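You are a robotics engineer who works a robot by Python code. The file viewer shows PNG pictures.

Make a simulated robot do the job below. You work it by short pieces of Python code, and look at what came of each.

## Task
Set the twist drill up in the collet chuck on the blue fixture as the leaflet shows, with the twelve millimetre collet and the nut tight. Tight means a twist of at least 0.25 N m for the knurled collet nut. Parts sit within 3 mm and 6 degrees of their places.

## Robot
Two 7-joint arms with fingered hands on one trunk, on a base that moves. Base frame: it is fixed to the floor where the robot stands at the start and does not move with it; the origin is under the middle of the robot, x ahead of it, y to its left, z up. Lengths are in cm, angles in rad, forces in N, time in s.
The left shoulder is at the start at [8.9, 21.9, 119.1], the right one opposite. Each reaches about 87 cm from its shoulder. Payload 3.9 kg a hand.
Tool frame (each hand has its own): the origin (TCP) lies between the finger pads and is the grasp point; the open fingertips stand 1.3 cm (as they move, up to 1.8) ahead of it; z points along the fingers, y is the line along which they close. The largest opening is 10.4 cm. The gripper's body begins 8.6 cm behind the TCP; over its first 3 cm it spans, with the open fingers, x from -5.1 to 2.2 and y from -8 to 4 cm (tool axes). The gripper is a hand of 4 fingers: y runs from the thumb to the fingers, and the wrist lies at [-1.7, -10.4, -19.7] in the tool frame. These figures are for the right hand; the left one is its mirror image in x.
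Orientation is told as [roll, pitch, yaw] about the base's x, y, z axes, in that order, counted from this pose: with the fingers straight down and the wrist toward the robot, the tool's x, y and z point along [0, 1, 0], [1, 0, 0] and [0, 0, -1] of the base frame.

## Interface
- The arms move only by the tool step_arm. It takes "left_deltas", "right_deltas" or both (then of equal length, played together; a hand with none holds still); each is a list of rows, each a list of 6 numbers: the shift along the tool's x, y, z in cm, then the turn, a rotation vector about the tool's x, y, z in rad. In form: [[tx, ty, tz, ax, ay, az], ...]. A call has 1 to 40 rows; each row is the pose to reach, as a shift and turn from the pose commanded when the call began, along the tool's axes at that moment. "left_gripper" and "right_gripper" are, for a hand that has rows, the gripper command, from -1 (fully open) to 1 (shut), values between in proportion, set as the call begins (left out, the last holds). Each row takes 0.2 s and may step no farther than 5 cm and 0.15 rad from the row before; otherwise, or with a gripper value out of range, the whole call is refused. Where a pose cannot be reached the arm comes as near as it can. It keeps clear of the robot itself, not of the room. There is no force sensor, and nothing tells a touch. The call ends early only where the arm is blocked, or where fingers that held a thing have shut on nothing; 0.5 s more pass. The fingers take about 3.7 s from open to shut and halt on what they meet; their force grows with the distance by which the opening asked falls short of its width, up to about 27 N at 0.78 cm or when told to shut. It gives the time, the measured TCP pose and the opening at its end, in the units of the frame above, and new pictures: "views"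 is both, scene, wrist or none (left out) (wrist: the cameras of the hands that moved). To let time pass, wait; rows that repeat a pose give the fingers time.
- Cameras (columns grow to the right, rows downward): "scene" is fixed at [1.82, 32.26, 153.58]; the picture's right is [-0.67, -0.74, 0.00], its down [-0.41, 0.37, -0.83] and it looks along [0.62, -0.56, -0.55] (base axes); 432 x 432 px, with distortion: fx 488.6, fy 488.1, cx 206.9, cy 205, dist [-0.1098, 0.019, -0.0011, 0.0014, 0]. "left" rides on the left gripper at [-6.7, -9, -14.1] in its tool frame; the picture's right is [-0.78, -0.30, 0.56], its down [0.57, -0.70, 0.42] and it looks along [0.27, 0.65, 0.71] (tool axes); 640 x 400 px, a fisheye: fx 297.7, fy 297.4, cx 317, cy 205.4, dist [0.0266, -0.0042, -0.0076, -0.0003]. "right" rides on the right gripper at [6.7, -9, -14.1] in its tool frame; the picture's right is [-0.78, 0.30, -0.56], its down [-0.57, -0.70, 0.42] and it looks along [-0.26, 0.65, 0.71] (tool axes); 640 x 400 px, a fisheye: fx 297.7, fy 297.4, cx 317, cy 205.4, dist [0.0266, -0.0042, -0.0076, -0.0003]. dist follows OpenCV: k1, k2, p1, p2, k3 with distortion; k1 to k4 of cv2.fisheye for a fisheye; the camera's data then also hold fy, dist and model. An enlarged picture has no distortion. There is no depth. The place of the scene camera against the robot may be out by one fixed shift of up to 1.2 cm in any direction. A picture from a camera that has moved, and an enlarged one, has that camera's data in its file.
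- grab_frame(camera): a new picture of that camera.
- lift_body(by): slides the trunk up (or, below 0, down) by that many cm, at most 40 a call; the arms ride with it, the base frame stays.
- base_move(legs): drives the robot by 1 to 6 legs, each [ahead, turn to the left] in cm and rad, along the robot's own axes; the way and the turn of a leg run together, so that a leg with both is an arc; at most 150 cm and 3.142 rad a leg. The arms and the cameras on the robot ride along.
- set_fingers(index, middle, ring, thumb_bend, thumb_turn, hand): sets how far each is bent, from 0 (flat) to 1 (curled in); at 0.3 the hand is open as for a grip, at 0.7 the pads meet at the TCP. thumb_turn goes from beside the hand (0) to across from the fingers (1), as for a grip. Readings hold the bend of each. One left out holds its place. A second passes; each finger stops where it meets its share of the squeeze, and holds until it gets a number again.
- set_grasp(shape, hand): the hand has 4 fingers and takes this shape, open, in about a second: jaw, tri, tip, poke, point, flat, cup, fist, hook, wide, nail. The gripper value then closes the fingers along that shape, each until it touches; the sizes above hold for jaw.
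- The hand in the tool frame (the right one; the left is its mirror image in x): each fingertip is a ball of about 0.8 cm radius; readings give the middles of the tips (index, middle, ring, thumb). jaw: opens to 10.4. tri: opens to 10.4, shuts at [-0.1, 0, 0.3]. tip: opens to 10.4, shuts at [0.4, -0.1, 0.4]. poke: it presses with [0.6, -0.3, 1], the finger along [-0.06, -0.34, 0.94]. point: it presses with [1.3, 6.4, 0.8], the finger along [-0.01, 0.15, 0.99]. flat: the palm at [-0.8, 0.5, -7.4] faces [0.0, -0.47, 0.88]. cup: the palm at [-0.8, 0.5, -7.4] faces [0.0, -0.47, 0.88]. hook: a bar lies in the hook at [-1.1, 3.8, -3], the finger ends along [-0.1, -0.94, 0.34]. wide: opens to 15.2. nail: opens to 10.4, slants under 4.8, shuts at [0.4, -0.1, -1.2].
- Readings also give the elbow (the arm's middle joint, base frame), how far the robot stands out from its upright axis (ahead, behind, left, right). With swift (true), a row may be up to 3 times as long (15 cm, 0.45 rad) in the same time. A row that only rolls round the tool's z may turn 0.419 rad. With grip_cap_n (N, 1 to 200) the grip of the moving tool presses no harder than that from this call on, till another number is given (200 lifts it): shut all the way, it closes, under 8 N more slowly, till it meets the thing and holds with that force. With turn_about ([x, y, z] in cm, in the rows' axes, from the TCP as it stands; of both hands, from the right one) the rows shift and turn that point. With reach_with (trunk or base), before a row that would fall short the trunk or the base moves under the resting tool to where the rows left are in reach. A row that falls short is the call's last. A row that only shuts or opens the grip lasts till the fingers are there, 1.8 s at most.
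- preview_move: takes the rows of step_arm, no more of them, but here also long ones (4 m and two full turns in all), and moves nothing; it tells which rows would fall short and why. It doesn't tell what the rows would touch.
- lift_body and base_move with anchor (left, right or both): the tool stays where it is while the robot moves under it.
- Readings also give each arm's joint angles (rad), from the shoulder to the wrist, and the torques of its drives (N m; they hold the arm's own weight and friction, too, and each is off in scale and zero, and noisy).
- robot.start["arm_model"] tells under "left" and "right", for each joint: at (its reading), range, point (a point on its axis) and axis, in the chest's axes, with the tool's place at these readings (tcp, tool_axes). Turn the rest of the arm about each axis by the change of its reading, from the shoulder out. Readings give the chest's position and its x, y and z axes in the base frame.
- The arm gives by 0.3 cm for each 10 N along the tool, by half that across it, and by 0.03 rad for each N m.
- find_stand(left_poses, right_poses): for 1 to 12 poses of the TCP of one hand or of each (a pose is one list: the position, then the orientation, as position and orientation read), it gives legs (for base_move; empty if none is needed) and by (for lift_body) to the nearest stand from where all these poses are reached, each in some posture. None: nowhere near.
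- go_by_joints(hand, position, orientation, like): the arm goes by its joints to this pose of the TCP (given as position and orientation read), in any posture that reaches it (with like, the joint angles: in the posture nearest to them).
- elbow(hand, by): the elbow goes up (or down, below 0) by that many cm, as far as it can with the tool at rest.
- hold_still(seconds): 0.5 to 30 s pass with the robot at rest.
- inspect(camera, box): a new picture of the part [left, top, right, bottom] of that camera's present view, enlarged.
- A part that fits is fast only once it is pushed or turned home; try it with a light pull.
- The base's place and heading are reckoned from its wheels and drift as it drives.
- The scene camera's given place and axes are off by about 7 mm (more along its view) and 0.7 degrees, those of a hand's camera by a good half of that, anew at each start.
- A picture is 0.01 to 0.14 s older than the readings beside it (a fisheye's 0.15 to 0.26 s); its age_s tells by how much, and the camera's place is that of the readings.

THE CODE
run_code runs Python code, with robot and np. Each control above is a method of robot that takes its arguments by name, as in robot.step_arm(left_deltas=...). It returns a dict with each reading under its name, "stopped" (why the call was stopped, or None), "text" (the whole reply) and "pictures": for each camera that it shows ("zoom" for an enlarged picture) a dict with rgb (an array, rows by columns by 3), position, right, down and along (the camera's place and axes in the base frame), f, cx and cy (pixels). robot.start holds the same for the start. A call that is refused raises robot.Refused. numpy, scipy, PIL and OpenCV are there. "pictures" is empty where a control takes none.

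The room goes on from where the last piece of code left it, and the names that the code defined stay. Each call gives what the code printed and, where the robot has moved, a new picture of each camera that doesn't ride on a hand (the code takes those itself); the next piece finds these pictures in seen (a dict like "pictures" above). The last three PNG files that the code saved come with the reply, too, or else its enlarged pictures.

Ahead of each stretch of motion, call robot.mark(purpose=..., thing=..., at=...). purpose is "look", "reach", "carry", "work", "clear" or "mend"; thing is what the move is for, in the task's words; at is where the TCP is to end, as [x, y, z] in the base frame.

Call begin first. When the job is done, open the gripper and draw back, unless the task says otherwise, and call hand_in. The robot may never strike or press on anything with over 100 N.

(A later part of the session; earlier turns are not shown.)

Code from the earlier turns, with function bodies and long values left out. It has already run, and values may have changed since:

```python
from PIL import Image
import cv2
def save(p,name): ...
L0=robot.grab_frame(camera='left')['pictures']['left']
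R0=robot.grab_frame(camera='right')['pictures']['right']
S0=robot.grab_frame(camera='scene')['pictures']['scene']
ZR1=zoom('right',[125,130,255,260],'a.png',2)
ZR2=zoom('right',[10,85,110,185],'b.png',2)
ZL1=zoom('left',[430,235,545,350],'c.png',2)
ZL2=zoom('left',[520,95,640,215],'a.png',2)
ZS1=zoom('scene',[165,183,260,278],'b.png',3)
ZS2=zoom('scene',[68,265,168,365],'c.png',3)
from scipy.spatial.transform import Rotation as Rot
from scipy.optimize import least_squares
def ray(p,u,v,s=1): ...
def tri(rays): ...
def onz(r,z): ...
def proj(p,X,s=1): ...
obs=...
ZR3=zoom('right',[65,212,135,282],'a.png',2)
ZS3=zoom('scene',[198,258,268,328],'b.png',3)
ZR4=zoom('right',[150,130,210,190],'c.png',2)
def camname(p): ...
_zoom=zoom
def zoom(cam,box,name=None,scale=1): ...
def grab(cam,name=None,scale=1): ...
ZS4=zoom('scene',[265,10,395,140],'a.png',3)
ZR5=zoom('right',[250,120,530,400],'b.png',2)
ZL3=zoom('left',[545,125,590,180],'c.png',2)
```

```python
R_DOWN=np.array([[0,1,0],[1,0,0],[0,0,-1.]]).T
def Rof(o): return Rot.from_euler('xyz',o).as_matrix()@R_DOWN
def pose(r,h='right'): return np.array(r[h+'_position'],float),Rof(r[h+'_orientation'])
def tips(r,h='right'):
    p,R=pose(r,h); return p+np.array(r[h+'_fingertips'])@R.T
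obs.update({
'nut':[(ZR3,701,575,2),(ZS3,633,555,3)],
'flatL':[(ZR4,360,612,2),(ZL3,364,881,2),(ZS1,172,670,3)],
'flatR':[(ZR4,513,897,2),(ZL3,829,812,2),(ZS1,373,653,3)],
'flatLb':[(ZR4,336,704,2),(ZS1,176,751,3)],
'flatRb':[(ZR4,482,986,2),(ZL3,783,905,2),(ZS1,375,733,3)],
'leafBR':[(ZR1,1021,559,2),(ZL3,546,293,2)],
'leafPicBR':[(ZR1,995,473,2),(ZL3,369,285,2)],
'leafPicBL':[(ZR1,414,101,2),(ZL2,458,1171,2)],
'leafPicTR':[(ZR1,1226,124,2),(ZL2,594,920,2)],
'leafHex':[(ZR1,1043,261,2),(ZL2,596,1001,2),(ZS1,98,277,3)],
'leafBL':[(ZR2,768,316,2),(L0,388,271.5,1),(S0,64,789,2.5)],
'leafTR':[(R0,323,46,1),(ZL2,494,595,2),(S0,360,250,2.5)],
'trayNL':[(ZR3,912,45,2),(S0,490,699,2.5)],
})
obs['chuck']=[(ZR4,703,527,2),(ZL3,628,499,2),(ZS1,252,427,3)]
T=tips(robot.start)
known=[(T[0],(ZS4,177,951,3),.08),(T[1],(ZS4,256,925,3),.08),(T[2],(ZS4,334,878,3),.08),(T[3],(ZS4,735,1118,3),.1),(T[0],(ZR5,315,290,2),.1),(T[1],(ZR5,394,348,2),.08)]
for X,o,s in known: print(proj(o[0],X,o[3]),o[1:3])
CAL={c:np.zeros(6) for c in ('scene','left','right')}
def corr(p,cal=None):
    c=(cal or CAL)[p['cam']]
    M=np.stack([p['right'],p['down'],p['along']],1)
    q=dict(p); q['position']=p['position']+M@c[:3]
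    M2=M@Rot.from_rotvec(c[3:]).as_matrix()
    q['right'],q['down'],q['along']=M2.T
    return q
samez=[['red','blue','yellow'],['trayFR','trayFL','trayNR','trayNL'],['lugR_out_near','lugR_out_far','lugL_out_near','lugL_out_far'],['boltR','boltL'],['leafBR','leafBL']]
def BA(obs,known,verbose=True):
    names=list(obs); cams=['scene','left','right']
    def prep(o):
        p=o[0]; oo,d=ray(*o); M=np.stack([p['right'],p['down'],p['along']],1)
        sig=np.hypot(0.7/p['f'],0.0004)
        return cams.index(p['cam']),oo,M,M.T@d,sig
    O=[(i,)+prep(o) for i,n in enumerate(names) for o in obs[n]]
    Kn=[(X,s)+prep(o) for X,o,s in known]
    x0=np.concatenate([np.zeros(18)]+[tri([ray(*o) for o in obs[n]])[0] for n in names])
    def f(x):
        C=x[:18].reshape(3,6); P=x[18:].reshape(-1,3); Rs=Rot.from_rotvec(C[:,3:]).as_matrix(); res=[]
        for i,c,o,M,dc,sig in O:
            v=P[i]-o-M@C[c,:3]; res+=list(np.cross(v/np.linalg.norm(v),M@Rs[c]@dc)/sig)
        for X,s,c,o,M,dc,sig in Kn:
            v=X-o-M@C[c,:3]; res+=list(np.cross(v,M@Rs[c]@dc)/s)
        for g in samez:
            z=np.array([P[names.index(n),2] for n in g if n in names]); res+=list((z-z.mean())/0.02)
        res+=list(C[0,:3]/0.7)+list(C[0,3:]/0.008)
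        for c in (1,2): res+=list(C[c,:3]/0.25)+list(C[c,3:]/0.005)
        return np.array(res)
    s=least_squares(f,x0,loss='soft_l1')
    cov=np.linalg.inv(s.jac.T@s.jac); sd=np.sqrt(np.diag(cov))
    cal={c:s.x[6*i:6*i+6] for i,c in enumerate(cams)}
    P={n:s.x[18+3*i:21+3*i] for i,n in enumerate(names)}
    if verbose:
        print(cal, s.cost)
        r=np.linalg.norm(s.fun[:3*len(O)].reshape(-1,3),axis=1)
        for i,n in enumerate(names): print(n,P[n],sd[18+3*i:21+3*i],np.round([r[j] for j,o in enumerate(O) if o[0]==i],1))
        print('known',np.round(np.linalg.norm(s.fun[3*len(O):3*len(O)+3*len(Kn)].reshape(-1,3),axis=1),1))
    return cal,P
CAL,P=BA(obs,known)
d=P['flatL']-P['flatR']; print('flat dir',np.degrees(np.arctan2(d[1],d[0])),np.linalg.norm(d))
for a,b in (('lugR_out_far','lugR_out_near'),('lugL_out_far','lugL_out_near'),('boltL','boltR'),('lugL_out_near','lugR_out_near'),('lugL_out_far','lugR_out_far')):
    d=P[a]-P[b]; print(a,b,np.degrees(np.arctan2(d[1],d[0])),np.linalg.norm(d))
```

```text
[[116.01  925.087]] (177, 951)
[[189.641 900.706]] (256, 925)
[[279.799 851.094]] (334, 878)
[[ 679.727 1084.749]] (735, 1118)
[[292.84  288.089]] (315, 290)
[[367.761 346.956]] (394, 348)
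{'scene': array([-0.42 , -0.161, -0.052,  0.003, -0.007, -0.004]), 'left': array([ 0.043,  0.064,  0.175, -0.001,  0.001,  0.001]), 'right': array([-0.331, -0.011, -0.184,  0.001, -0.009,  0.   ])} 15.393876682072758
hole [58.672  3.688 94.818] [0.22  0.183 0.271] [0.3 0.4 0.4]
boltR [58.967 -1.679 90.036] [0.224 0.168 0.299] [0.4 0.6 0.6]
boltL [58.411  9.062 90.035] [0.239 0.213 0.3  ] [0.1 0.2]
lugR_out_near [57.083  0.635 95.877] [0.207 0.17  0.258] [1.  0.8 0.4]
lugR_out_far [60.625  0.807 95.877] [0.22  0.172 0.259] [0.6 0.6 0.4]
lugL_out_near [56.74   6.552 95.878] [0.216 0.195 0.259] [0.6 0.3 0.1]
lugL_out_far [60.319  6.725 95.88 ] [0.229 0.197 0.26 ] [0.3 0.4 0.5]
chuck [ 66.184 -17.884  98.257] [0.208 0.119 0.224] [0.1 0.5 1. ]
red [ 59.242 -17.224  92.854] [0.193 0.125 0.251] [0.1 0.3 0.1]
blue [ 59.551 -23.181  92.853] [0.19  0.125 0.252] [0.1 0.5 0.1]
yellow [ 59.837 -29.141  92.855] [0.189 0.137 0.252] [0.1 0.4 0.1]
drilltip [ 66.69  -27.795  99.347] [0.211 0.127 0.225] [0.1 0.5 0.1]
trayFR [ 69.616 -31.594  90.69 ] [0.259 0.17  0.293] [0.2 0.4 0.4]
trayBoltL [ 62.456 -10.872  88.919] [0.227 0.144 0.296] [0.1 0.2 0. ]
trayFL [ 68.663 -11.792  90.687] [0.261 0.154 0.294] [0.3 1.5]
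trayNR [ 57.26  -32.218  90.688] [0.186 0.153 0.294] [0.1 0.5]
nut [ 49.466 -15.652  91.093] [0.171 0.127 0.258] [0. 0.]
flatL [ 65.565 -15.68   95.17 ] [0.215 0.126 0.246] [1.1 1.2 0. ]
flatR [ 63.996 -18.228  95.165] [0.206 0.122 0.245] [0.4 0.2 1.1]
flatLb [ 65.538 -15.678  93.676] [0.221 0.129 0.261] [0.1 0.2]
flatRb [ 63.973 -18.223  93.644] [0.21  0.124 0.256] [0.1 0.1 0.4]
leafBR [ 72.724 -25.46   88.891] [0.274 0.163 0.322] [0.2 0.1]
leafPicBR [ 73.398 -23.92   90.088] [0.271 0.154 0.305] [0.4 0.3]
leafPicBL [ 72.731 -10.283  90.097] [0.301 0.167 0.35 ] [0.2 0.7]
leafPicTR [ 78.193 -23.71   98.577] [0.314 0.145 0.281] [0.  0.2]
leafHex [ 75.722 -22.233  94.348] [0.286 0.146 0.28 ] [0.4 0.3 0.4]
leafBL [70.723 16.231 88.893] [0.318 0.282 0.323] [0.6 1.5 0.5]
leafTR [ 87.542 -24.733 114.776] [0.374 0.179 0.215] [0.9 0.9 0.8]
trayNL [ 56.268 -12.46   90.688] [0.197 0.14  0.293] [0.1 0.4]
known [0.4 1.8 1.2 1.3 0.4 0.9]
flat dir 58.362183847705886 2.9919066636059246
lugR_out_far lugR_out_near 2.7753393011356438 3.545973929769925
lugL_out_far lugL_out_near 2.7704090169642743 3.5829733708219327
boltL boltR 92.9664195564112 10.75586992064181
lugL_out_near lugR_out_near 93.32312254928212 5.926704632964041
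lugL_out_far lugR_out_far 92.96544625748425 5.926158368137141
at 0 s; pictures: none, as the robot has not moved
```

```python
def axis_dist(o,c):
    oo,d=ray(corr(o[0]),*o[1:]); n=np.cross(d,[0,0,1]); n/=np.linalg.norm(n)
    t=np.dot((c-oo)[:2],d[:2])/np.dot(d[:2],d[:2])
    return round(float(np.dot(oo-c,n)),3), round(float(oo[2]+t*d[2]),2)
def cylz(o,c,r):
    oo,d=ray(corr(o[0]),*o[1:]); a=d[:2]@d[:2]; w=(oo-c)[:2]; b=2*w@d[:2]; cc=w@w-r*r
    t=(-b-np.sqrt(b*b-4*a*cc))/2/a; return round(float(oo[2]+t*d[2]),2)
c=P['chuck']
print('thread',axis_dist((ZS1,121,480,3),c),axis_dist((ZS1,386,480,3),c))
print('neck',axis_dist((ZS1,131,570,3),c),axis_dist((ZS1,382,570,3),c))
print('shank',axis_dist((ZS1,182,800,3),c),axis_dist((ZS1,344,800,3),c))
print('thread bottom z',cylz((ZS1,256,597,3),c,2.0), 'shank at tray',cylz((ZS1,264,882,3),c,1.25))
c=P['yellow']
print('collet',axis_dist((ZS1,975,660,3),c),axis_dist((ZS1,1185,660,3),c),'band',cylz((ZS1,1080,692,3),c,1.65),cylz((ZS1,1080,736,3),c,1.65))
c=P['drilltip']
print('drill',axis_dist((ZS1,680,500,3),c),axis_dist((ZS1,754,500,3),c),'flute start',cylz((ZS1,717,436,3),c,0.6),cylz((ZS1,716,589,3),c,0.6))
c=P['nut']
print('nut',axis_dist((ZS3,390,560,3),c),axis_dist((ZS3,877,570,3),c),axis_dist((ZS3,382,680,3),c),axis_dist((ZS3,876,680,3),c),'hole',axis_dist((ZS3,531,562,3),c),axis_dist((ZS3,736,566,3),c),'bottom',cylz((ZS3,630,935,3),c,2.7))
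c=P['hole']
print('hole',axis_dist((ZS2,530,408,3),c),axis_dist((ZS2,720,388,3),c),'cyl',axis_dist((ZS2,357,430,3),c),axis_dist((ZS2,888,370,3),c))
for o in [(ZL1,673,506,2),(ZL1,469,622,2),(ZS2,812,387,3),(ZS2,588,523,3),(ZR2,550,598,2),(ZR2,708,533,2)]:
    X=onz(ray(corr(o[0]),*o[1:]),c[2])-c; a=np.radians(2.9); print('lug inner',-np.sin(a)*X[0]+np.cos(a)*X[1])
z=zoom('left',[425,135,500,220],'a.png',2)
z=zoom('right',[105,45,175,125],'b.png',2)
z=zoom('right',[220,30,315,115],'c.png',2)
```

```text
thread (-2.024, 97.39) (1.921, 97.22)
neck (-1.937, 95.74) (1.833, 95.57)
shank (-1.317, 91.35) (1.175, 91.23)
thread bottom z 96.56 shank at tray 90.65
collet (-1.611, 91.85) (1.671, 92.07) band 92.53 91.69
drill (-0.637, 92.04) (0.563, 92.06) flute start 93.71 90.7
nut (-2.476, 90.96) (2.475, 91.13) (-2.538, 89.29) (2.529, 89.62) hole (-1.039, 90.95) (1.046, 91.03) bottom 88.45
hole (-1.281, 94.83) (1.281, 94.58) cyl (-3.582, 95.14) (3.576, 94.53)
lug inner -1.85304991288558
lug inner 1.8543617011819316
lug inner -1.877198393461598
lug inner 1.8229048929655476
lug inner 1.8332743961052331
lug inner 1.8603149455138714
at 0 s; pictures: a.png, b.png, c.png
```

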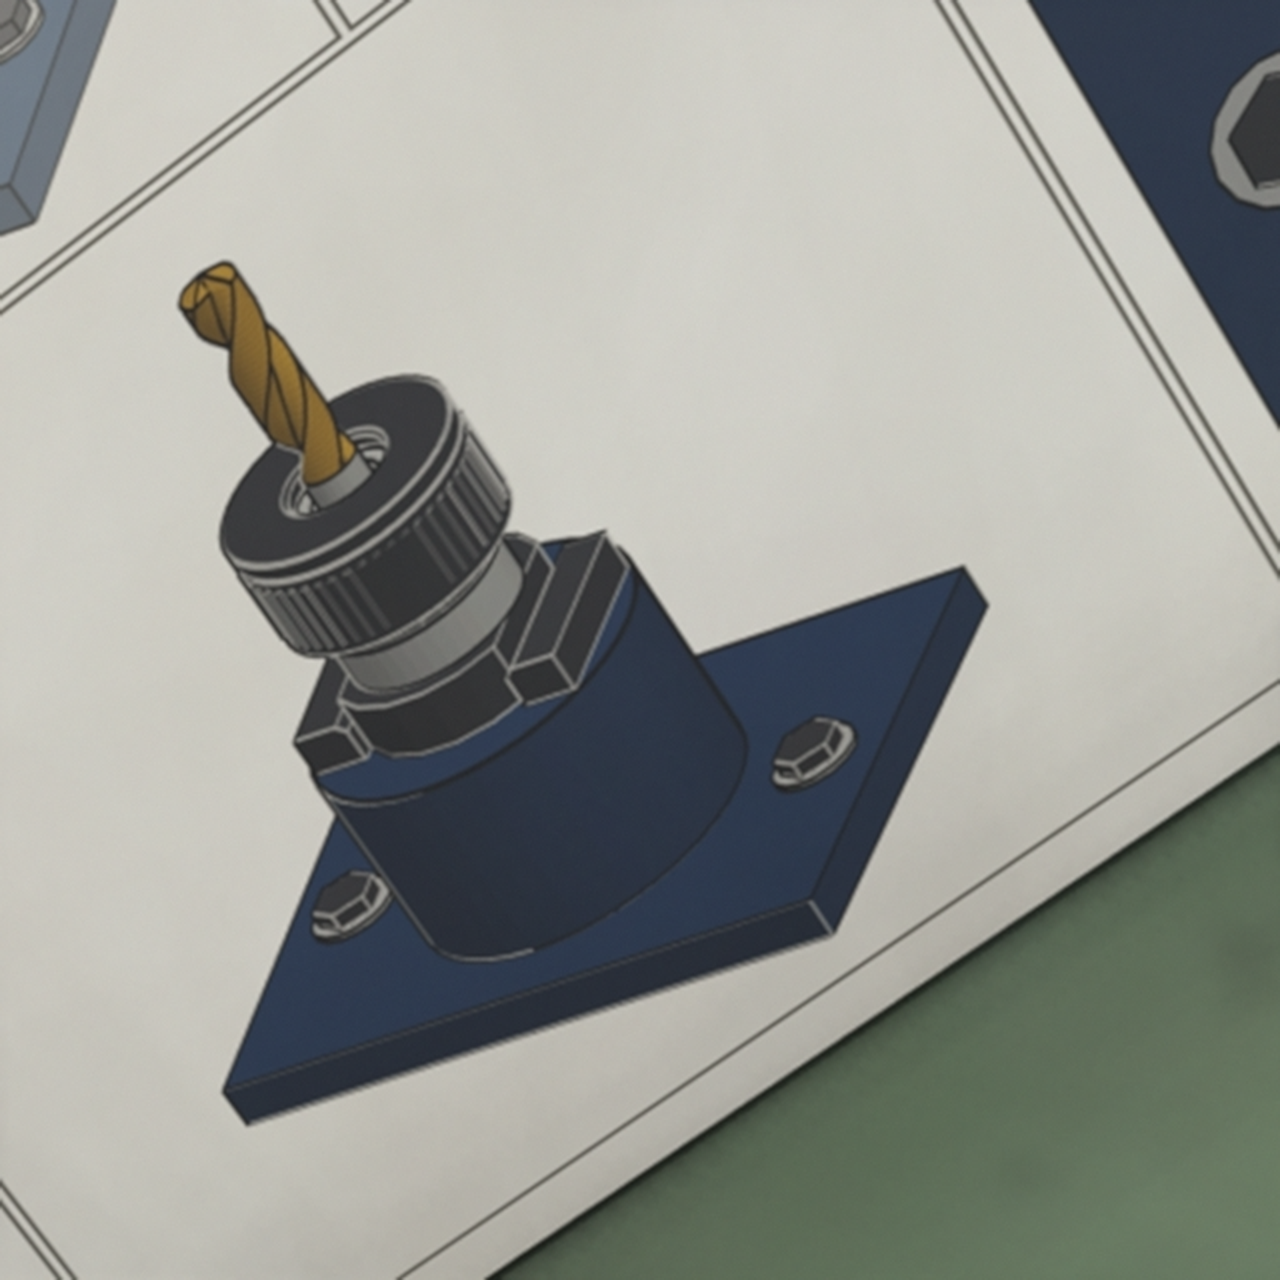

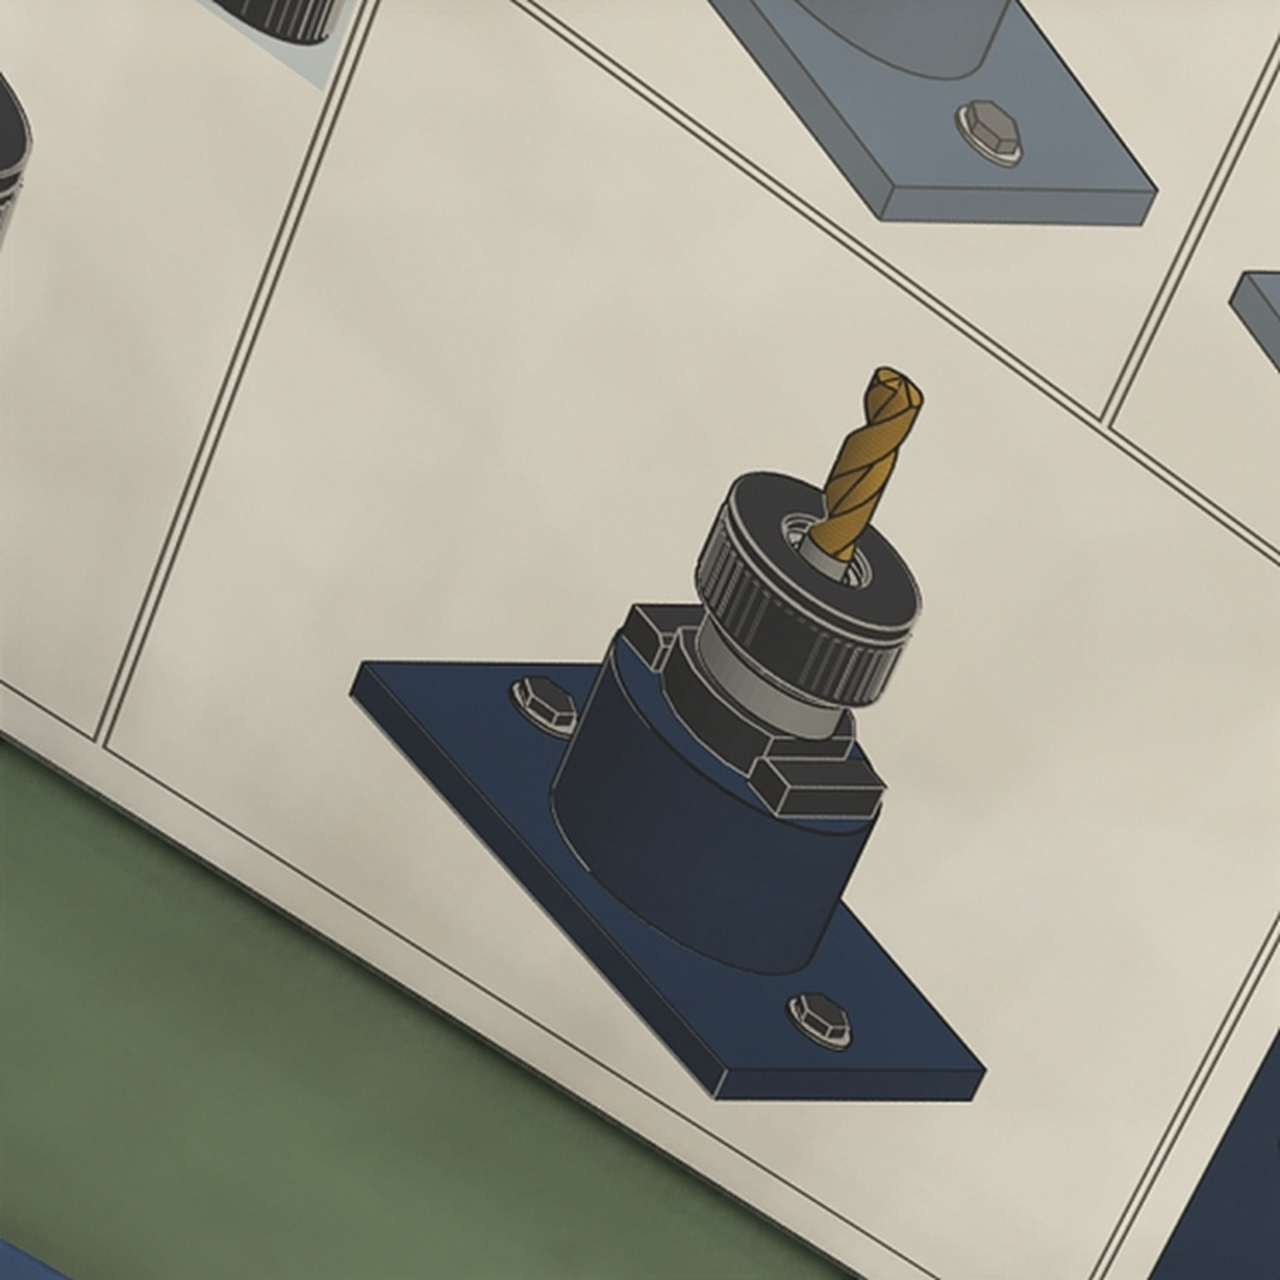

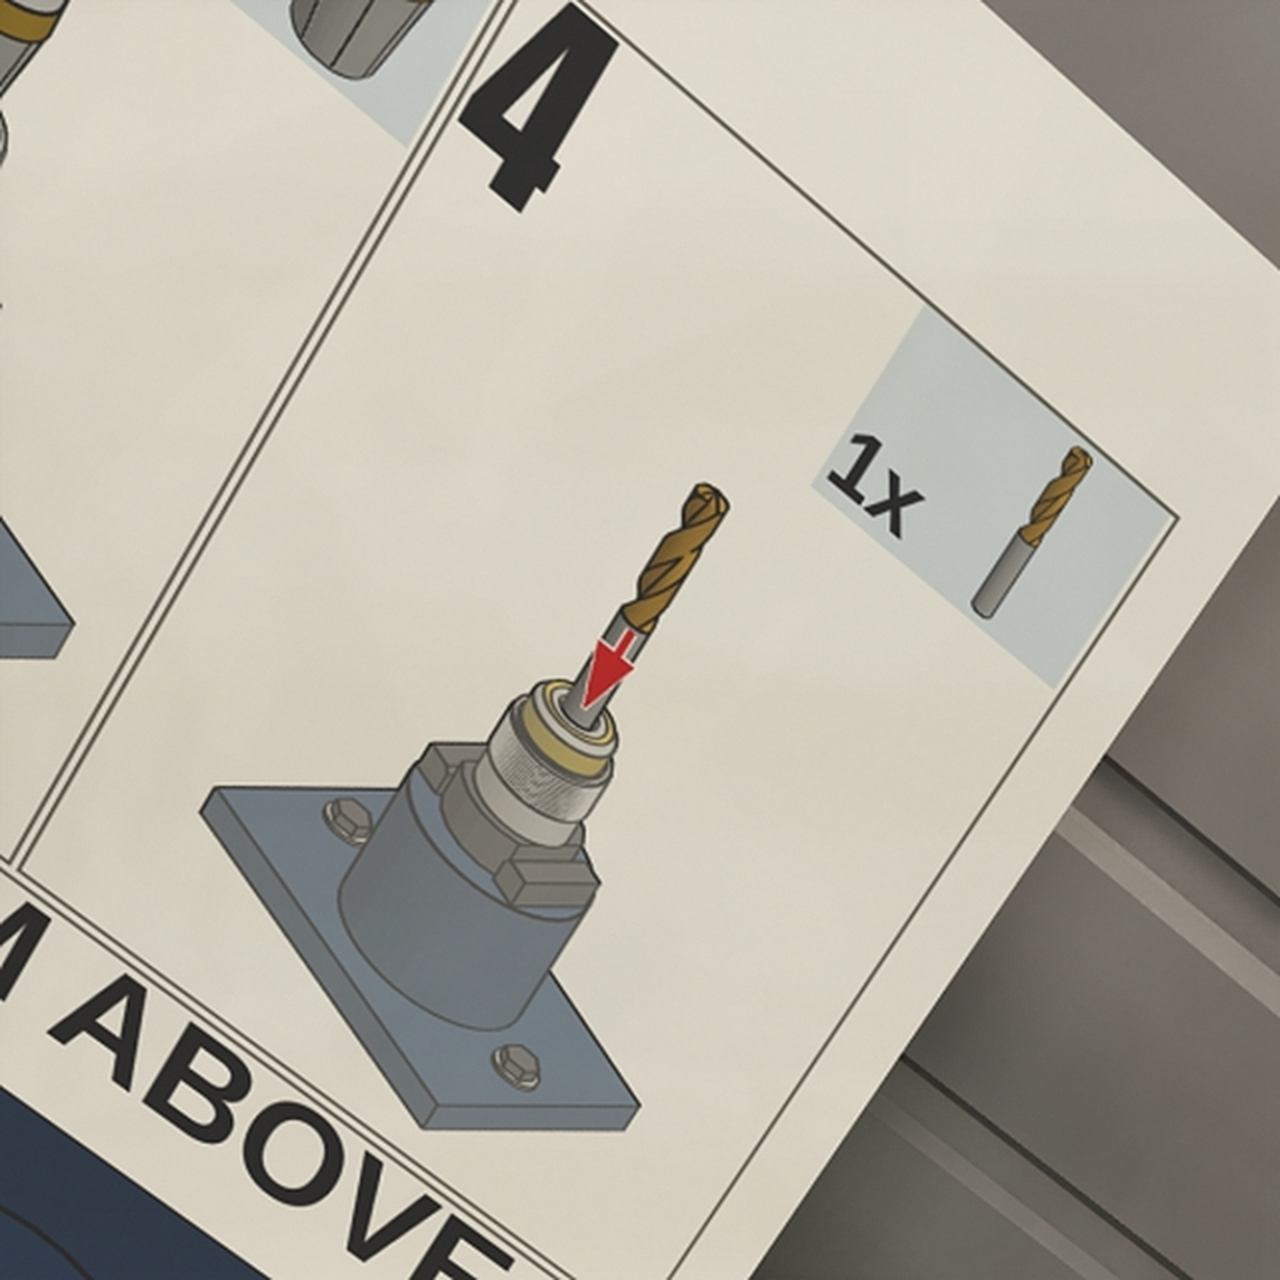

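```python
AM=robot.start['arm_model']
def fk(q,h='right',chest=np.array([0.05,0.02,117.78]),full=False):
    m=AM[h]; R=np.eye(3); t=np.zeros(3); pts=[];axs=[]
    for i in range(7):
        a=np.array(m['axis'][i]);a=a/np.linalg.norm(a); p=np.array(m['point'][i])
        pts.append(R@p+t+chest); axs.append(R@a)
        Ri=Rot.from_rotvec(a*(q[i]-m['at'][i])).as_matrix()
        t=t+R@(p-Ri@p); R=R@Ri
    tcp=R@np.array(m['tcp'])+t+chest; Rt=R@np.array(m['tool_axes']).T
    return (tcp,Rt,np.array(pts),np.array(axs)) if full else (tcp,Rt)
def ik(p,R,q0,h='right',chest=np.array([0.05,0.02,117.78]),w=0.3):
    rg=np.array(AM[h]['range']); mid=rg.mean(1); half=(rg[:,1]-rg[:,0])/2
    def f(q):
        t,Rt=fk(q,h,chest)
        return np.r_[(t-p)*3,Rot.from_matrix(Rt@R.T).as_rotvec()*90,w*((q-mid)/half)**3,0.05*(q-q0)]
    s=least_squares(f,np.clip(q0,rg[:,0]+1e-3,rg[:,1]-1e-3),bounds=(rg[:,0],rg[:,1]))
    return s.x,np.linalg.norm(s.fun[:6])/3
def Ryaw(deg,roll=0,pitch=0): return Rof([np.radians(roll),np.radians(pitch),np.radians(deg)])
q0=np.array(robot.start['right_joint angles'])
for dz in (0,12):
  ch=np.array([0.05,0.02,117.78+dz])
  for name,p in (('fix',[58.7,3.7,100]),('chuck',[66.2,-17.9,97.5])):
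    q=q0.copy()
    for yaw in range(-60,181,30):
        q,e=ik(np.array(p),Ryaw(yaw),q,chest=ch)
        print(dz,name,yaw,q,round(e,2),fk(q,chest=ch,full=True)[2][3])
```

```text
0 fix -60 [-1.152  2.566  1.388  1.883 -1.651  1.296 -1.056] 20.39 [ 24.341 -38.999 132.565]
0 fix -30 [-1.152  2.566  1.374  1.904 -1.765  1.081 -1.445] 16.48 [ 24.352 -39.015 132.528]
0 fix 0 [-1.152  2.566  1.325  1.879 -1.747  0.808 -1.9  ] 12.95 [ 24.388 -39.077 132.4  ]
0 fix 30 [-1.152  2.566  1.222  1.811 -1.433  0.521 -2.616] 10.87 [ 24.444 -39.219 132.135]
0 fix 60 [-1.152  2.566  1.205  1.877 -1.364  0.412 -3.002] 12.7 [ 24.451 -39.244 132.091]
0 fix 90 [-1.152  2.566  1.183  2.018 -1.707  0.256 -3.002] 20.53 [ 24.458 -39.277 132.037]
0 fix 120 [-0.88   2.566  0.889  1.867 -2.862 -0.743 -2.064] 22.45 [ 22.274 -38.469 135.611]
0 fix 150 [-0.767  2.566  0.816  1.884 -2.862 -0.958 -2.38 ] 28.12 [ 21.073 -38.126 137.031]
0 fix 180 [-0.61   2.566  0.735  1.945 -2.862 -1.103 -2.706] 34.5 [ 19.146 -37.687 138.825]
0 chuck -60 [-1.152  2.566  1.144  1.603 -1.705  1.191 -1.309] 11.53 [ 24.469 -39.338 131.939]
0 chuck -30 [-1.152  2.566  1.102  1.595 -1.729  0.919 -1.731] 7.71 [ 24.477 -39.407 131.834]
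0 chuck 0 [-1.152  2.566  1.001  1.528 -1.476  0.594 -2.377] 5.04 [ 24.479 -39.584 131.589]
0 chuck 30 [-1.152  2.566  0.936  1.549 -1.191  0.419 -3.002] 6.36 [ 24.466 -39.704 131.438]
0 chuck 60 [-1.152  2.566  0.942  1.7   -1.529  0.269 -3.002] 15.43 [ 24.468 -39.693 131.451]
0 chuck 90 [-1.024  2.566  0.717  1.503 -2.862 -0.814 -1.938] 15.28 [ 23.536 -39.501 133.049]
0 chuck 120 [-0.975  2.566  0.66   1.496 -2.862 -1.047 -2.295] 20.74 [ 23.133 -39.388 133.694]
0 chuck 150 [-0.89   2.566  0.574  1.534 -2.862 -1.196 -2.67 ] 27.35 [ 22.353 -39.184 134.81 ]
0 chuck 180 [-0.785  2.566  0.495  1.591 -2.862 -1.278 -3.002] 34.65 [ 21.279 -38.904 136.149]
12 fix -60 [-1.152  2.566  1.19   1.954 -1.719  1.096 -0.968] 23.87 [ 24.456 -39.266 144.055]
12 fix -30 [-1.152  2.566  1.175  1.978 -1.878  0.896 -1.32 ] 20.46 [ 24.461 -39.29  144.016]
12 fix 0 [-1.152  2.566  1.132  1.962 -1.924  0.638 -1.728] 17.42 [ 24.472 -39.358 143.908]
12 fix 30 [-1.152  2.566  1.039  1.896 -1.64   0.338 -2.44 ] 15.68 [ 24.481 -39.515 143.68 ]
12 fix 60 [-1.152  2.566  0.995  1.938 -1.455  0.205 -3.002] 16.61 [ 24.478 -39.595 143.575]
12 fix 90 [-1.152  2.566  0.98   2.042 -1.849  0.077 -3.002] 21.94 [ 24.476 -39.622 143.539]
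12 fix 120 [-1.152  2.566  0.945  1.902 -2.862 -0.549 -2.312] 24.67 [ 24.469 -39.686 143.459]
12 fix 150 [-1.006  2.566  0.825  1.939 -2.862 -0.725 -2.644] 30.68 [ 23.435 -39.191 145.55 ]
12 fix 180 [-0.835  2.566  0.703  2.02  -2.862 -0.807 -3.002] 37.3 [ 21.852 -38.655 147.85 ]
12 chuck -60 [ 1.508  0.7   -1.706  1.137 -1.972  1.37  -1.23 ] 0.0 [ 36.781 -30.514 132.122]
12 chuck -30 [ 1.497  0.884 -1.711  1.36  -2.074  1.062 -1.58 ] 0.0 [ 34.734 -35.269 133.398]
12 chuck 0 [ 1.407  1.027 -1.646  1.408 -1.978  0.718 -2.178] 0.0 [ 32.279 -39.22  132.581]
12 chuck 30 [ 1.326  1.084 -1.627  1.376 -1.571  0.496 -3.002] 2.4 [ 30.891 -40.972 131.317]
12 chuck 60 [ 1.788  0.96  -2.332  1.551 -1.575  0.009 -3.002] 11.81 [ 33.075 -35.903 139.983]
12 chuck 90 [ 1.685  0.503 -2.511  0.692 -2.819 -1.141 -1.808] 0.0 [ 37.835 -25.265 134.047]
12 chuck 120 [ 1.473  0.275 -2.566  0.133 -2.862 -1.634 -2.107] 1.69 [ 37.562 -21.071 125.81 ]
12 chuck 150 [ 1.461  0.246 -2.566  0.084 -2.862 -1.832 -2.496] 7.72 [ 37.41  -20.364 125.207]
12 chuck 180 [ 1.462  0.209 -2.566  0.035 -2.862 -1.981 -2.84 ] 15.74 [ 37.284 -19.335 124.957]
at 0 s; pictures: none, as the robot has not moved
```

```python
from scipy.spatial.transform import Slerp
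from scipy.interpolate import CubicSpline, PchipInterpolator
CMD={h:(np.array(AM[h]['tcp'])+np.array([0.03,0.03,117.78]),R_DOWN.copy()) for h in ('left','right')}
print(CMD)
def rows_of(poses,h='right',frm=None):
    p0,R0=frm or CMD[h]
    return [list(map(float,np.r_[R0.T@(p-p0),Rot.from_matrix(R0.T@R).as_rotvec()])) for p,R in poses]
def lin(a,b,n):
    sl=Slerp([0,1],Rot.from_matrix([a[1],b[1]]))
    return [(a[0]+(np.array(b[0])-a[0])*t,sl(t).as_matrix()) for t in np.linspace(0,1,n+1)[1:]]
def W(x,y,z,yaw,roll=0,pitch=0): return (np.array([x,y,z],float),Ryaw(yaw,roll,pitch))
for y in (55,70,90):
    ps=[W(66.2,-17.9,106,y),W(66.2,-17.9,97.5,y),W(66.2,-17.9,107,y),W(58.7,3.7,107,y-55.5),W(58.7,3.7,98.5,y-55.5)]
    r=robot.preview_move(right_deltas=rows_of(ps)); print(y,r['text'])
print(r.keys())
rng=np.random.default_rng(0); rg=np.array(AM['right']['range'])
for name,p,yaw in (('fix',[58.7,3.7,100],0),('fix',[58.7,3.7,100],90),('chuck',[66.2,-17.9,97.5],60)):
    for i in range(14):
        q,e=ik(np.array(p),Ryaw(yaw),rng.uniform(rg[:,0],rg[:,1]))
        if e<0.05: print(name,yaw,q,fk(q,full=True)[2][3])
```

```text
{'left': (array([ 59.34,  12.48, 121.63]), array([[ 0.,  1.,  0.],
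       [ 1.,  0.,  0.],
       [ 0.,  0., -1.]])), 'right': (array([ 49.76, -34.58, 121.07]), array([[ 0.,  1.,  0.],
       [ 1.,  0.,  0.],
       [ 0.,  0., -1.]]))}
55 right hand would fall short: row 1, 2, 3, 4 (row 1: joint 7 at its end (1 is at the shoulder); short by 20.1 cm and 0.681 rad; another posture of the arm reaches the last pose; with reach_with the robot looks for a place from which the rows are in reach)
right fingertips at the last pose, as now bent (base frame): [[64.6, 4.8, 98.2], [64.7, 2.5, 98.1], [64.5, 0.1, 98.5], [52.7, 3.7, 98.4]]
70 right hand would fall short: row 1, 2, 3, 4 (row 1: joint 7 at its end (1 is at the shoulder); short by 22.3 cm and 0.977 rad; another posture of the arm reaches the last pose; with reach_with the robot looks for a place from which the rows are in reach)
right fingertips at the last pose, as now bent (base frame): [[64.1, 6.3, 98.2], [64.8, 4.1, 98.1], [65.3, 1.8, 98.5], [52.9, 2.2, 98.4]]
90 right hand would fall short: row 1, 2, 3, 4 (row 1: joint 7 at its end (1 is at the shoulder); short by 23.6 cm and 1.344 rad; another posture of the arm reaches the last pose; with reach_with the robot looks for a place from which the rows are in reach)
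right fingertips at the last pose, as now bent (base frame): [[62.9, 8.0, 98.2], [64.2, 6.2, 98.1], [65.5, 4.1, 98.5], [53.7, 0.3, 98.4]]
dict_keys(['stopped', 'text', 'right hand would fall short', 'right fingertips at the last pose, as now bent (base frame)', 'pictures'])
fix 0 [ 1.711  0.762 -1.624  1.909  1.048 -1.228  1.668] [ 36.026 -30.278 126.553]
fix 0 [ 1.803  0.727 -1.596  1.55  -1.868  1.145 -1.819] [ 35.861 -28.535 128.93 ]
fix 0 [ 1.847  0.723 -1.652  1.548 -1.832  1.11  -1.808] [ 35.618 -28.098 129.957]
fix 0 [ 1.859  0.721 -1.667  1.547 -1.822  1.101 -1.805] [ 35.545 -27.967 130.241]
fix 0 [ 0.684 -0.215 -0.125  1.751  2.862  1.794 -2.883] [ 26.412 -13.4    97.219]
fix 0 [ 1.564  0.746 -1.473  1.9    0.97  -1.336  1.603] [ 36.455 -30.994 122.754]
fix 0 [ 1.576  0.748 -1.485  1.901  0.976 -1.327  1.608] [ 36.432 -30.957 123.064]
fix 90 [ 1.2    0.629 -0.871  1.542  1.644 -1.28  -0.536] [ 35.83  -31.25  113.157]
fix 90 [ 1.184  0.615 -0.847  1.542  1.622 -1.299 -0.534] [ 35.776 -31.048 112.625]
fix 90 [ 1.623  0.758 -1.662  1.218 -0.69   0.948  2.033] [ 36.305 -30.977 123.953]
fix 90 [ 1.555  0.751 -1.547  1.201 -0.803  0.993  2.079] [ 36.41  -31.251 122.329]
fix 90 [ 1.353  0.684 -1.182  1.159 -1.141  1.154  2.184] [ 36.463 -31.172 117.095]
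chuck 60 [ 1.111  1.006 -0.995  1.128 -1.239  1.095  2.289] [ 30.762 -40.719 115.248]
chuck 60 [ 0.951  0.928 -0.674  1.518  1.533 -1.222 -0.435] [ 29.999 -40.452 111.409]
chuck 60 [ 1.886 -0.196  2.142  1.138 -1.099 -1.516 -1.647] [ 34.794  -8.451 123.376]
chuck 60 [ 1.032  1.003 -0.817  1.522  1.637 -1.134 -0.436] [ 29.988 -41.294 113.957]
chuck 60 [ 1.125  1.061 -0.965  1.525  1.736 -1.053 -0.446] [ 30.028 -41.729 116.435]
chuck 60 [ 1.965 -0.179  2.397  1.507  1.954  1.476  1.108] [ 34.318  -7.988 124.923]
chuck 60 [ 1.076  1.033 -0.889  1.524  1.686 -1.094 -0.44 ] [ 30.002 -41.552 115.174]
chuck 60 [ 1.097  0.997 -0.964  1.126 -1.263  1.108  2.293] [ 30.76  -40.644 114.878]
chuck 60 [ 1.958 -0.185  2.386  1.507  1.963  1.483  1.11 ] [ 34.315  -7.911 124.706]
at 0 s; pictures: scene
```

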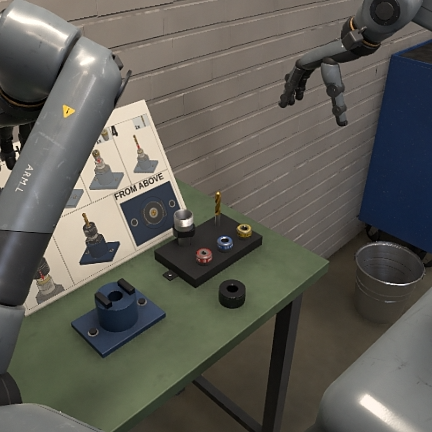

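```python
def campose(p,R,h):
    s=1 if h=='right' else -1
    base=dict(R0 if h=='right' else L0); p0,Rr=pose(robot.start,h)
    q=dict(base); M=R@Rr.T
    q['position']=p+M@(base['position']-p0)
    for k in ('right','down','along'): q[k]=M@base[k]
    return q
qL=np.array(robot.start['left_joint angles'])
for cand in [W(64,28,104,-50,0,-25),W(64,28,104,-60,0,-25),W(62,28,104,-60,0,-20),W(63,27,103,-55,0,-20)]:
    c=campose(*cand,'left'); q,e=ik(*cand,qL,h='left')
    print(c['position'],proj(c,[[58.7,3.7,94],[58.7,3.7,100],[58.7,3.7,110],[66,-18,97]]).round().tolist(),q,e,fk(q,'left',full=True)[2][[3,5]].tolist())
    print(robot.preview_move(left_deltas=rows_of([cand],'left'))['text'])
# right flip
goal=W(64.5,-20,111,90)
qg,e=ik(*goal,np.array([1.03,1.0,-0.82,1.52,1.64,-1.13,-0.9])); print(qg,e,fk(qg,full=True)[2][3])
for t in np.linspace(0,1,11):
    p,R=fk(q0+(qg-q0)*t); print(round(t,1),p,R[:,2])
q=qg
for w in [W(66.2,-17.9,97.5,90),W(66.2,-17.9,107,90),W(58.7,3.7,107,34.5),W(58.7,3.7,99,34.5)]+[W(58.7,3.7,100,y) for y in (0,-30,-60,-30,0,30,60,90,120,150,180)]:
    q,e=ik(*w,q); print(w[0],q,round(e,2),fk(q,full=True)[2][3])
```

```text
[ 49.834  34.725 113.154] [[501.0, 138.0], [480.0, 95.0], [432.0, 14.0], [459.0, 68.0]] [ 0.466  0.924  0.007  1.722  1.584 -1.165 -0.546] 6.543431978221606e-05 [[21.153338799348255, 44.22038819397317, 104.25800650906083], [53.861349073146044, 42.69088649420663, 117.40584032632401]]
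every row is in reach
left fingertips at the last pose, as now bent (base frame): [[66.6, 23.0, 106.2], [68.4, 24.4, 106.2], [70.2, 26.0, 106.5], [60.5, 32.1, 101.4]]
[ 51.217  37.082 113.154] [[470.0, 144.0], [448.0, 105.0], [401.0, 32.0], [423.0, 87.0]] [ 0.569  0.928 -0.025  1.563  1.747 -1.292 -0.749] 0.00010275850262378335 [[23.27346306379827, 43.76373385142511, 105.75198955977459], [56.56639089191392, 44.227982993270395, 117.40623373208176]]
every row is in reach
left fingertips at the last pose, as now bent (base frame): [[65.7, 22.6, 106.2], [67.7, 23.7, 106.2], [69.7, 25.0, 106.5], [61.3, 32.6, 101.4]]
[ 49.643  36.344 114.362] [[447.0, 138.0], [425.0, 100.0], [378.0, 28.0], [403.0, 75.0]] [ 0.543  1.014 -0.068  1.653  1.755 -1.286 -0.677] 9.769418617862852e-05 [[22.006010912731742, 45.29394056716113, 107.11274385484676], [55.18441248092135, 43.15762813834046, 118.90389392563438]]
every row is in reach
left fingertips at the last pose, as now bent (base frame): [[63.8, 22.5, 105.7], [65.8, 23.5, 105.7], [67.8, 24.8, 106.1], [59.2, 32.8, 101.9]]
[ 49.963  34.236 113.362] [[466.0, 130.0], [444.0, 88.0], [395.0, 9.0], [422.0, 62.0]] [ 0.519  0.985 -0.085  1.701  1.65  -1.21  -0.58 ] 7.546150322992369e-05 [[21.812767015270285, 44.89614095009261, 106.09862726202456], [54.88927013687844, 41.506081584927436, 117.90371865407889]]
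every row is in reach
left fingertips at the last pose, as now bent (base frame): [[65.2, 21.6, 104.7], [67.2, 22.9, 104.7], [69.1, 24.4, 105.1], [59.8, 31.6, 100.9]]
[ 1.414  0.993 -0.903  1.173  2.074 -1.58  -0.998] 0.00025212728043709563 [ 32.791 -38.26  122.582]
0.0 [ 49.802 -34.589 121.143] [ 0.002  0.002 -1.   ]
0.1 [ 53.181 -27.97  128.87 ] [ 0.172  0.577 -0.799]
0.2 [ 55.689 -27.128 140.061] [ 0.267  0.926 -0.267]
0.3 [ 58.327 -33.024 149.725] [0.315 0.878 0.359]
0.4 [ 62.347 -42.908 153.443] [0.389 0.471 0.791]
0.5 [ 68.06  -51.774 149.576] [ 0.534 -0.069  0.843]
0.6 [ 74.144 -55.085 139.796] [ 0.714 -0.472  0.518]
0.7 [ 78.148 -51.088 127.874] [ 0.816 -0.577 -0.017]
0.8 [ 77.905 -41.408 117.732] [ 0.731 -0.416 -0.541]
0.9 [ 72.874 -29.791 111.901] [ 0.43  -0.161 -0.888]
1.0 [ 64.5 -20.  111. ] [ 0. -0. -1.]
[ 66.2 -17.9  97.5] [ 1.202  0.856 -0.883  1.152  1.919 -1.423 -1.094] 0.0 [ 33.678 -36.817 115.789]
[ 66.2 -17.9 107. ] [ 1.375  0.9   -0.906  1.116  2.011 -1.53  -1.027] 0.0 [ 34.107 -36.461 120.685]
[ 58.7   3.7 107. ] [ 1.485  0.868 -1.203  1.9    1.218 -1.14   0.83 ] 0.0 [ 34.951 -34.676 122.385]
[58.7  3.7 99. ] [ 1.341  0.828 -1.272  1.905  1.027 -1.057  0.878] 0.0 [ 34.946 -34.91  117.964]
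[ 58.7   3.7 100. ] [ 1.589  0.75  -1.498  1.901  0.983 -1.318  1.614] 0.0 [ 36.404 -30.912 123.406]
[ 58.7   3.7 100. ] [ 1.856  0.581 -1.712  1.763  1.275 -1.466  2.117] 0.0 [ 36.56  -24.207 129.154]
[ 58.7   3.7 100. ] [ 2.028  0.357 -1.86   1.489  1.692 -1.566  2.448] 0.0 [ 35.298 -16.699 131.788]
[ 58.7   3.7 100. ] [ 1.884  0.578 -1.74   1.764  1.298 -1.441  2.124] 0.0 [ 36.352 -23.91  129.856]
[ 58.7   3.7 100. ] [ 1.64   0.757 -1.55   1.905  1.011 -1.281  1.637] 0.0 [ 36.272 -30.694 124.734]
[ 58.7   3.7 100. ] [ 1.424  0.845 -1.34   1.919  1.034 -1.062  1.001] 0.0 [ 35.11  -34.649 120.147]
[ 58.7   3.7 100. ] [ 1.303  0.822 -1.14   1.803  1.383 -0.989  0.211] 0.0 [ 34.817 -35.07  117.266]
[ 58.7   3.7 100. ] [ 1.271  0.682 -0.974  1.544  1.734 -1.205 -0.545] 0.0 [ 36.007 -31.902 115.4  ]
[ 58.7   3.7 100. ] [ 1.403  0.514 -1.004  1.178  1.989 -1.499 -1.164] 0.0 [ 37.712 -26.237 117.44 ]
[ 58.7   3.7 100. ] [ 1.59   0.25  -1.123  0.686  2.094 -1.835 -1.766] 0.0 [ 37.801 -17.177 120.353]
[ 58.7   3.7 100. ] [ 1.764  0.048 -1.534  0.403  2.318 -2.007 -2.366] 1.51 [ 35.78  -10.332 122.241]
at 0 s; pictures: scene
```

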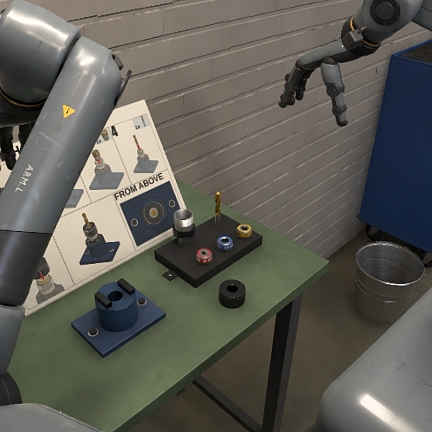

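```python
def path(wps,h='right',v=4.0,w=0.13,blend=3.0,acc=2.5,frm=None,nmin=1):
    """smooth rows through waypoints (corners rounded), eased at both ends"""
    pts=[frm or CMD[h]]+list(wps); dense=[pts[0]]; 
    for a,b in zip(pts[:-1],pts[1:]):
        c=max(np.linalg.norm(b[0]-a[0])/v,Rot.from_matrix(a[1].T@b[1]).magnitude()/w)
        dense+=lin(a,b,max(1,int(np.ceil(c*20))))
    Pp=np.array([d[0] for d in dense]); Q=Rot.from_matrix([d[1] for d in dense]).as_quat()
    for i in range(1,len(Q)):
        if Q[i]@Q[i-1]<0: Q[i]*=-1
    X=np.c_[Pp,Q]; k=min(int(blend/v*20),len(X)-1)
    if k>0 and len(wps)>1:
        Xp=np.r_[2*X[0]-X[k:0:-1],X,2*X[-1]-X[-2:-k-2:-1]]
        X=np.stack([np.convolve(Xp[:,j],np.ones(2*k+1)/(2*k+1),'valid') for j in range(7)],1)
    Rr=Rot.from_quat(X[:,3:]); ds=np.maximum(np.linalg.norm(np.diff(X[:,:3],axis=0),axis=1)/v,(Rr[:-1].inv()*Rr[1:]).magnitude()/w)
    s=np.r_[0,np.cumsum(ds+1e-9)]; n=max(nmin,int(np.ceil(s[-1])))
    while True:
        t=np.arange(n)+0.5; sp=np.minimum(1,np.minimum(t,n-t)/acc)
        if sp.sum()>=s[-1]: break
        n+=1
    ss=np.cumsum(sp)/sp.sum()*s[-1]
    Y=np.stack([np.interp(ss,s,X[:,j]) for j in range(7)],1)
    return [(y[:3],Rot.from_quat(y[3:]).as_matrix()) for y in Y]
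LAST=robot.start
def rep(r,h='right'):
    p,R=pose(r,h)
    print('t',r['time_s'],'stopped',r['stopped'],'| pos',p,'rpy',np.degrees(r[h+'_orientation']).round(2),'err',p-CMD[h][0],np.degrees(Rot.from_matrix(R@CMD[h][1].T).as_rotvec()).round(2),'w',r[h+'_width'])
    print('   tips',r[h+'_fingertips'],'bend',r[h+'_bend'],'\n   q',r[h+'_joint angles'],'tq',r[h+'_joint torques'],'chest',r['chest position'])
def run(poses,h='right',g=None,quiet=False,**kw):
    global LAST
    a={h+'_deltas':rows_of(poses,h)}
    if g is not None: a[h+'_gripper']=float(g)
    r=robot.step_arm(**a,**kw); CMD[h]=poses[-1]; LAST=r
    if not quiet: rep(r,h)
    if r['stopped'] or 'short' in r['text']: print(r['text'])
    return r
def gw(wd): return 1-2*wd/10.4
park=W(64,28,104,-60,0,-25)
robot.mark(purpose='clear',thing='left hand, away from over the blue fixture',at=park[0].tolist())
r=run(path([park],'left'),'left')
goal=W(62,-20.5,112,90)
qg,e=ik(*goal,np.array([1.03,1.0,-0.82,1.52,1.64,-1.13,-0.9])); print(qg)
robot.mark(purpose='reach',thing='collet chuck',at=[66.2,-17.9,97.5])
try:
    r=robot.go_by_joints(hand='right',position=goal[0].tolist(),orientation=[0,0,np.pi/2],like=qg.tolist()); CMD['right']=goal; LAST=r; print(r['text'])
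except robot.Refused as ex: print('refused',ex)
L1=grab('left','a.png',2); R1=grab('right','b.png',2)
```

```text
t 2.8 stopped None | pos [ 64.18  27.79 104.12] rpy [  0.11 -25.15 -59.99] err [ 0.18 -0.21  0.12] [-0.08 -0.17  0.06] w 10.36
   tips [[-1.14, 5.91, 0.4], [1.13, 6.06, 0.34], [3.49, 6.04, -0.05], [-0.07, -6.02, 0.08]] bend [0.3, 0.3, 0.3, 0.3, 0.98] 
   q [0.571, 0.833, 0.054, 1.564, 1.649, -1.37, -0.738] tq [15.93, 10.94, 8.64, 7.62, 0.15, 0.85, 0.11] chest [0.05, -0.0, 117.77]
[ 1.379  1.09  -0.878  1.322  2.112 -1.565 -0.941]
time_s: 8.9
left_position: [64.17, 27.82, 104.09]
left_orientation: [-0.001, -0.434, -1.044]
left_width: 10.36
left_shape: jaw
left_bend: [0.3, 0.3, 0.3, 0.3, 0.98]
left_fingertips: [[-1.14, 5.91, 0.4], [1.13, 6.06, 0.34], [3.49, 6.04, -0.05], [-0.07, -6.02, 0.08]]
left_joint angles: [0.569, 0.833, 0.052, 1.566, 1.646, -1.368, -0.735]
left_joint torques: [16.3, 10.51, 9.2, 7.6, 0.15, 0.87, 0.02]
left_elbow: [23.93, 41.93, 104.06]
right_position: [61.93, -20.52, 111.94]
right_orientation: [0.0, 0.0, 1.57]
right_width: 10.39
right_shape: jaw
right_bend: [0.3, 0.3, 0.3, 0.3, 0.98]
right_fingertips: [[1.2, 5.93, 0.32], [-1.07, 6.03, 0.45], [-3.49, 6.0, -0.02], [0.03, -6.01, 0.09]]
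right_joint angles: [1.379, 1.091, -0.874, 1.321, 2.112, -1.566, -0.939]
right_joint torques: [18.25, 5.49, 8.59, -0.13, -0.06, 0.36, 0.11]
right_elbow: [30.66, -40.7, 123.09]
trunk travel left (down, up): [-63.1, 30.9]
robot x, y, heading: [0.03, 0.17, 0.001]
stands out: [70.9, 23.5, 49.2, 47.8]
chest position: [0.13, 0.04, 117.85]
chest axes: [[1.0, 0.0, -0.0002], [0.0, 1.0, 0.0], [0.0002, 0.0, 1.0]]
at 9 s; pictures: scene, a.png, b.png
```

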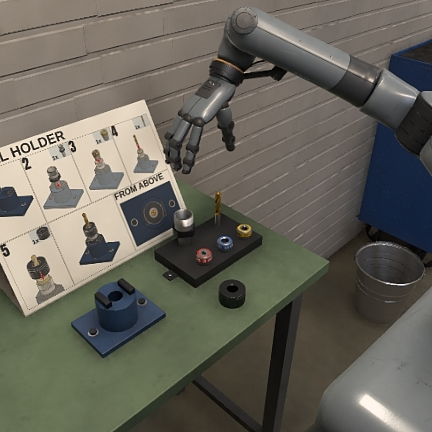

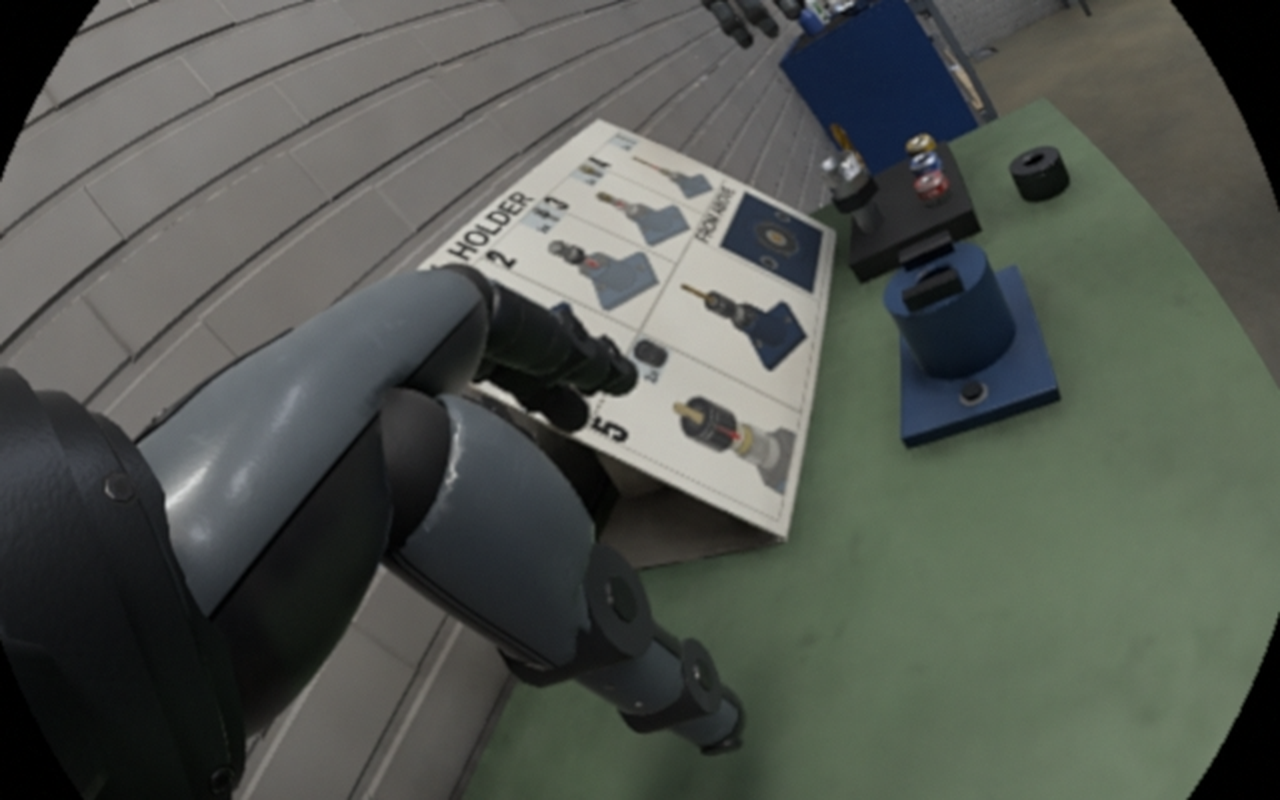

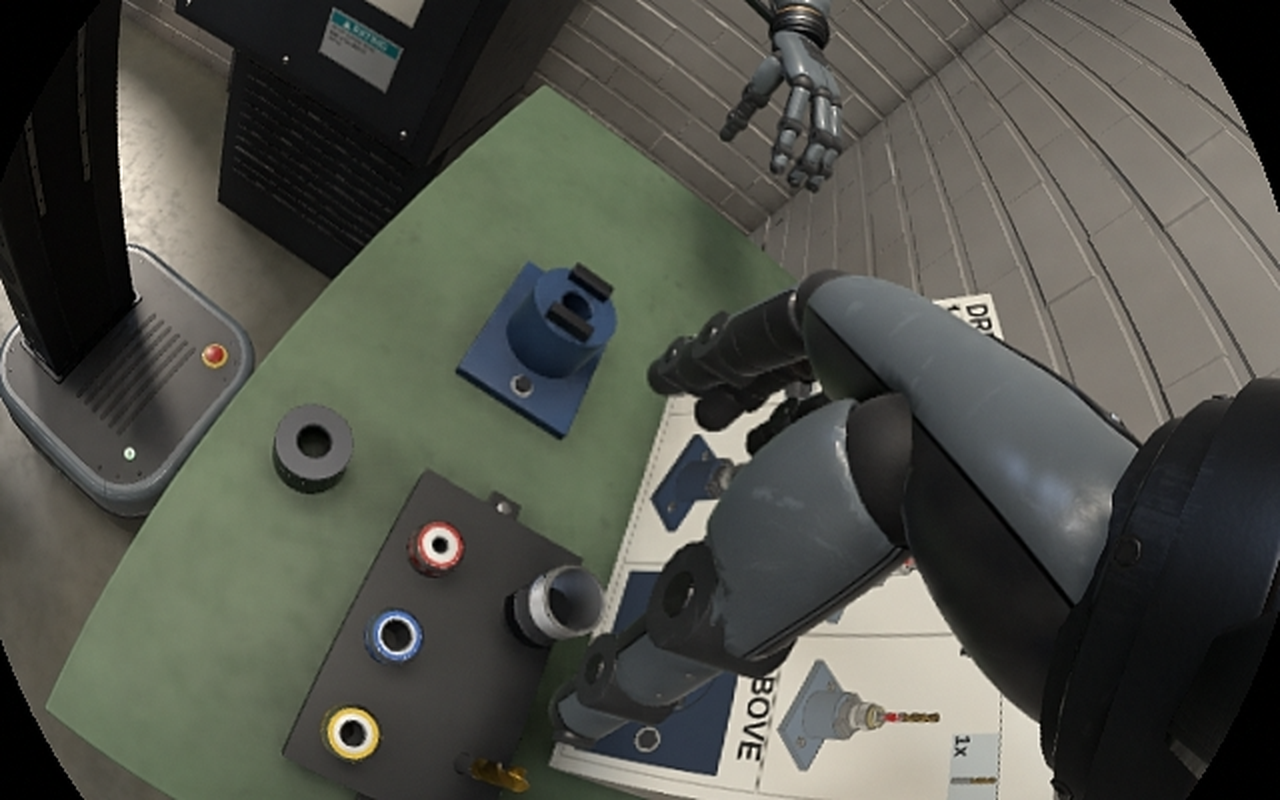

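```python
def zat(cam,X,half,name=None,scale=None):
    p=grab(cam); u,v=proj(corr(p),X)[0]; H,Wd=p['rgb'].shape[:2]
    u=np.clip(u,half,Wd-half); v=np.clip(v,half,H-half)
    return zoom(cam,[u-half,v-half,u+half,v+half],name,scale or (3 if cam=='scene' else 2))
ZR6=zoom('right',[140,230,310,400],'a.png',2)
ZR7=zoom('right',[220,120,320,220],'b.png',2)
ZL4=zoom('left',[425,105,535,215],'c.png',2)
```

```text
at 9 s; pictures: a.png, b.png, c.png
```

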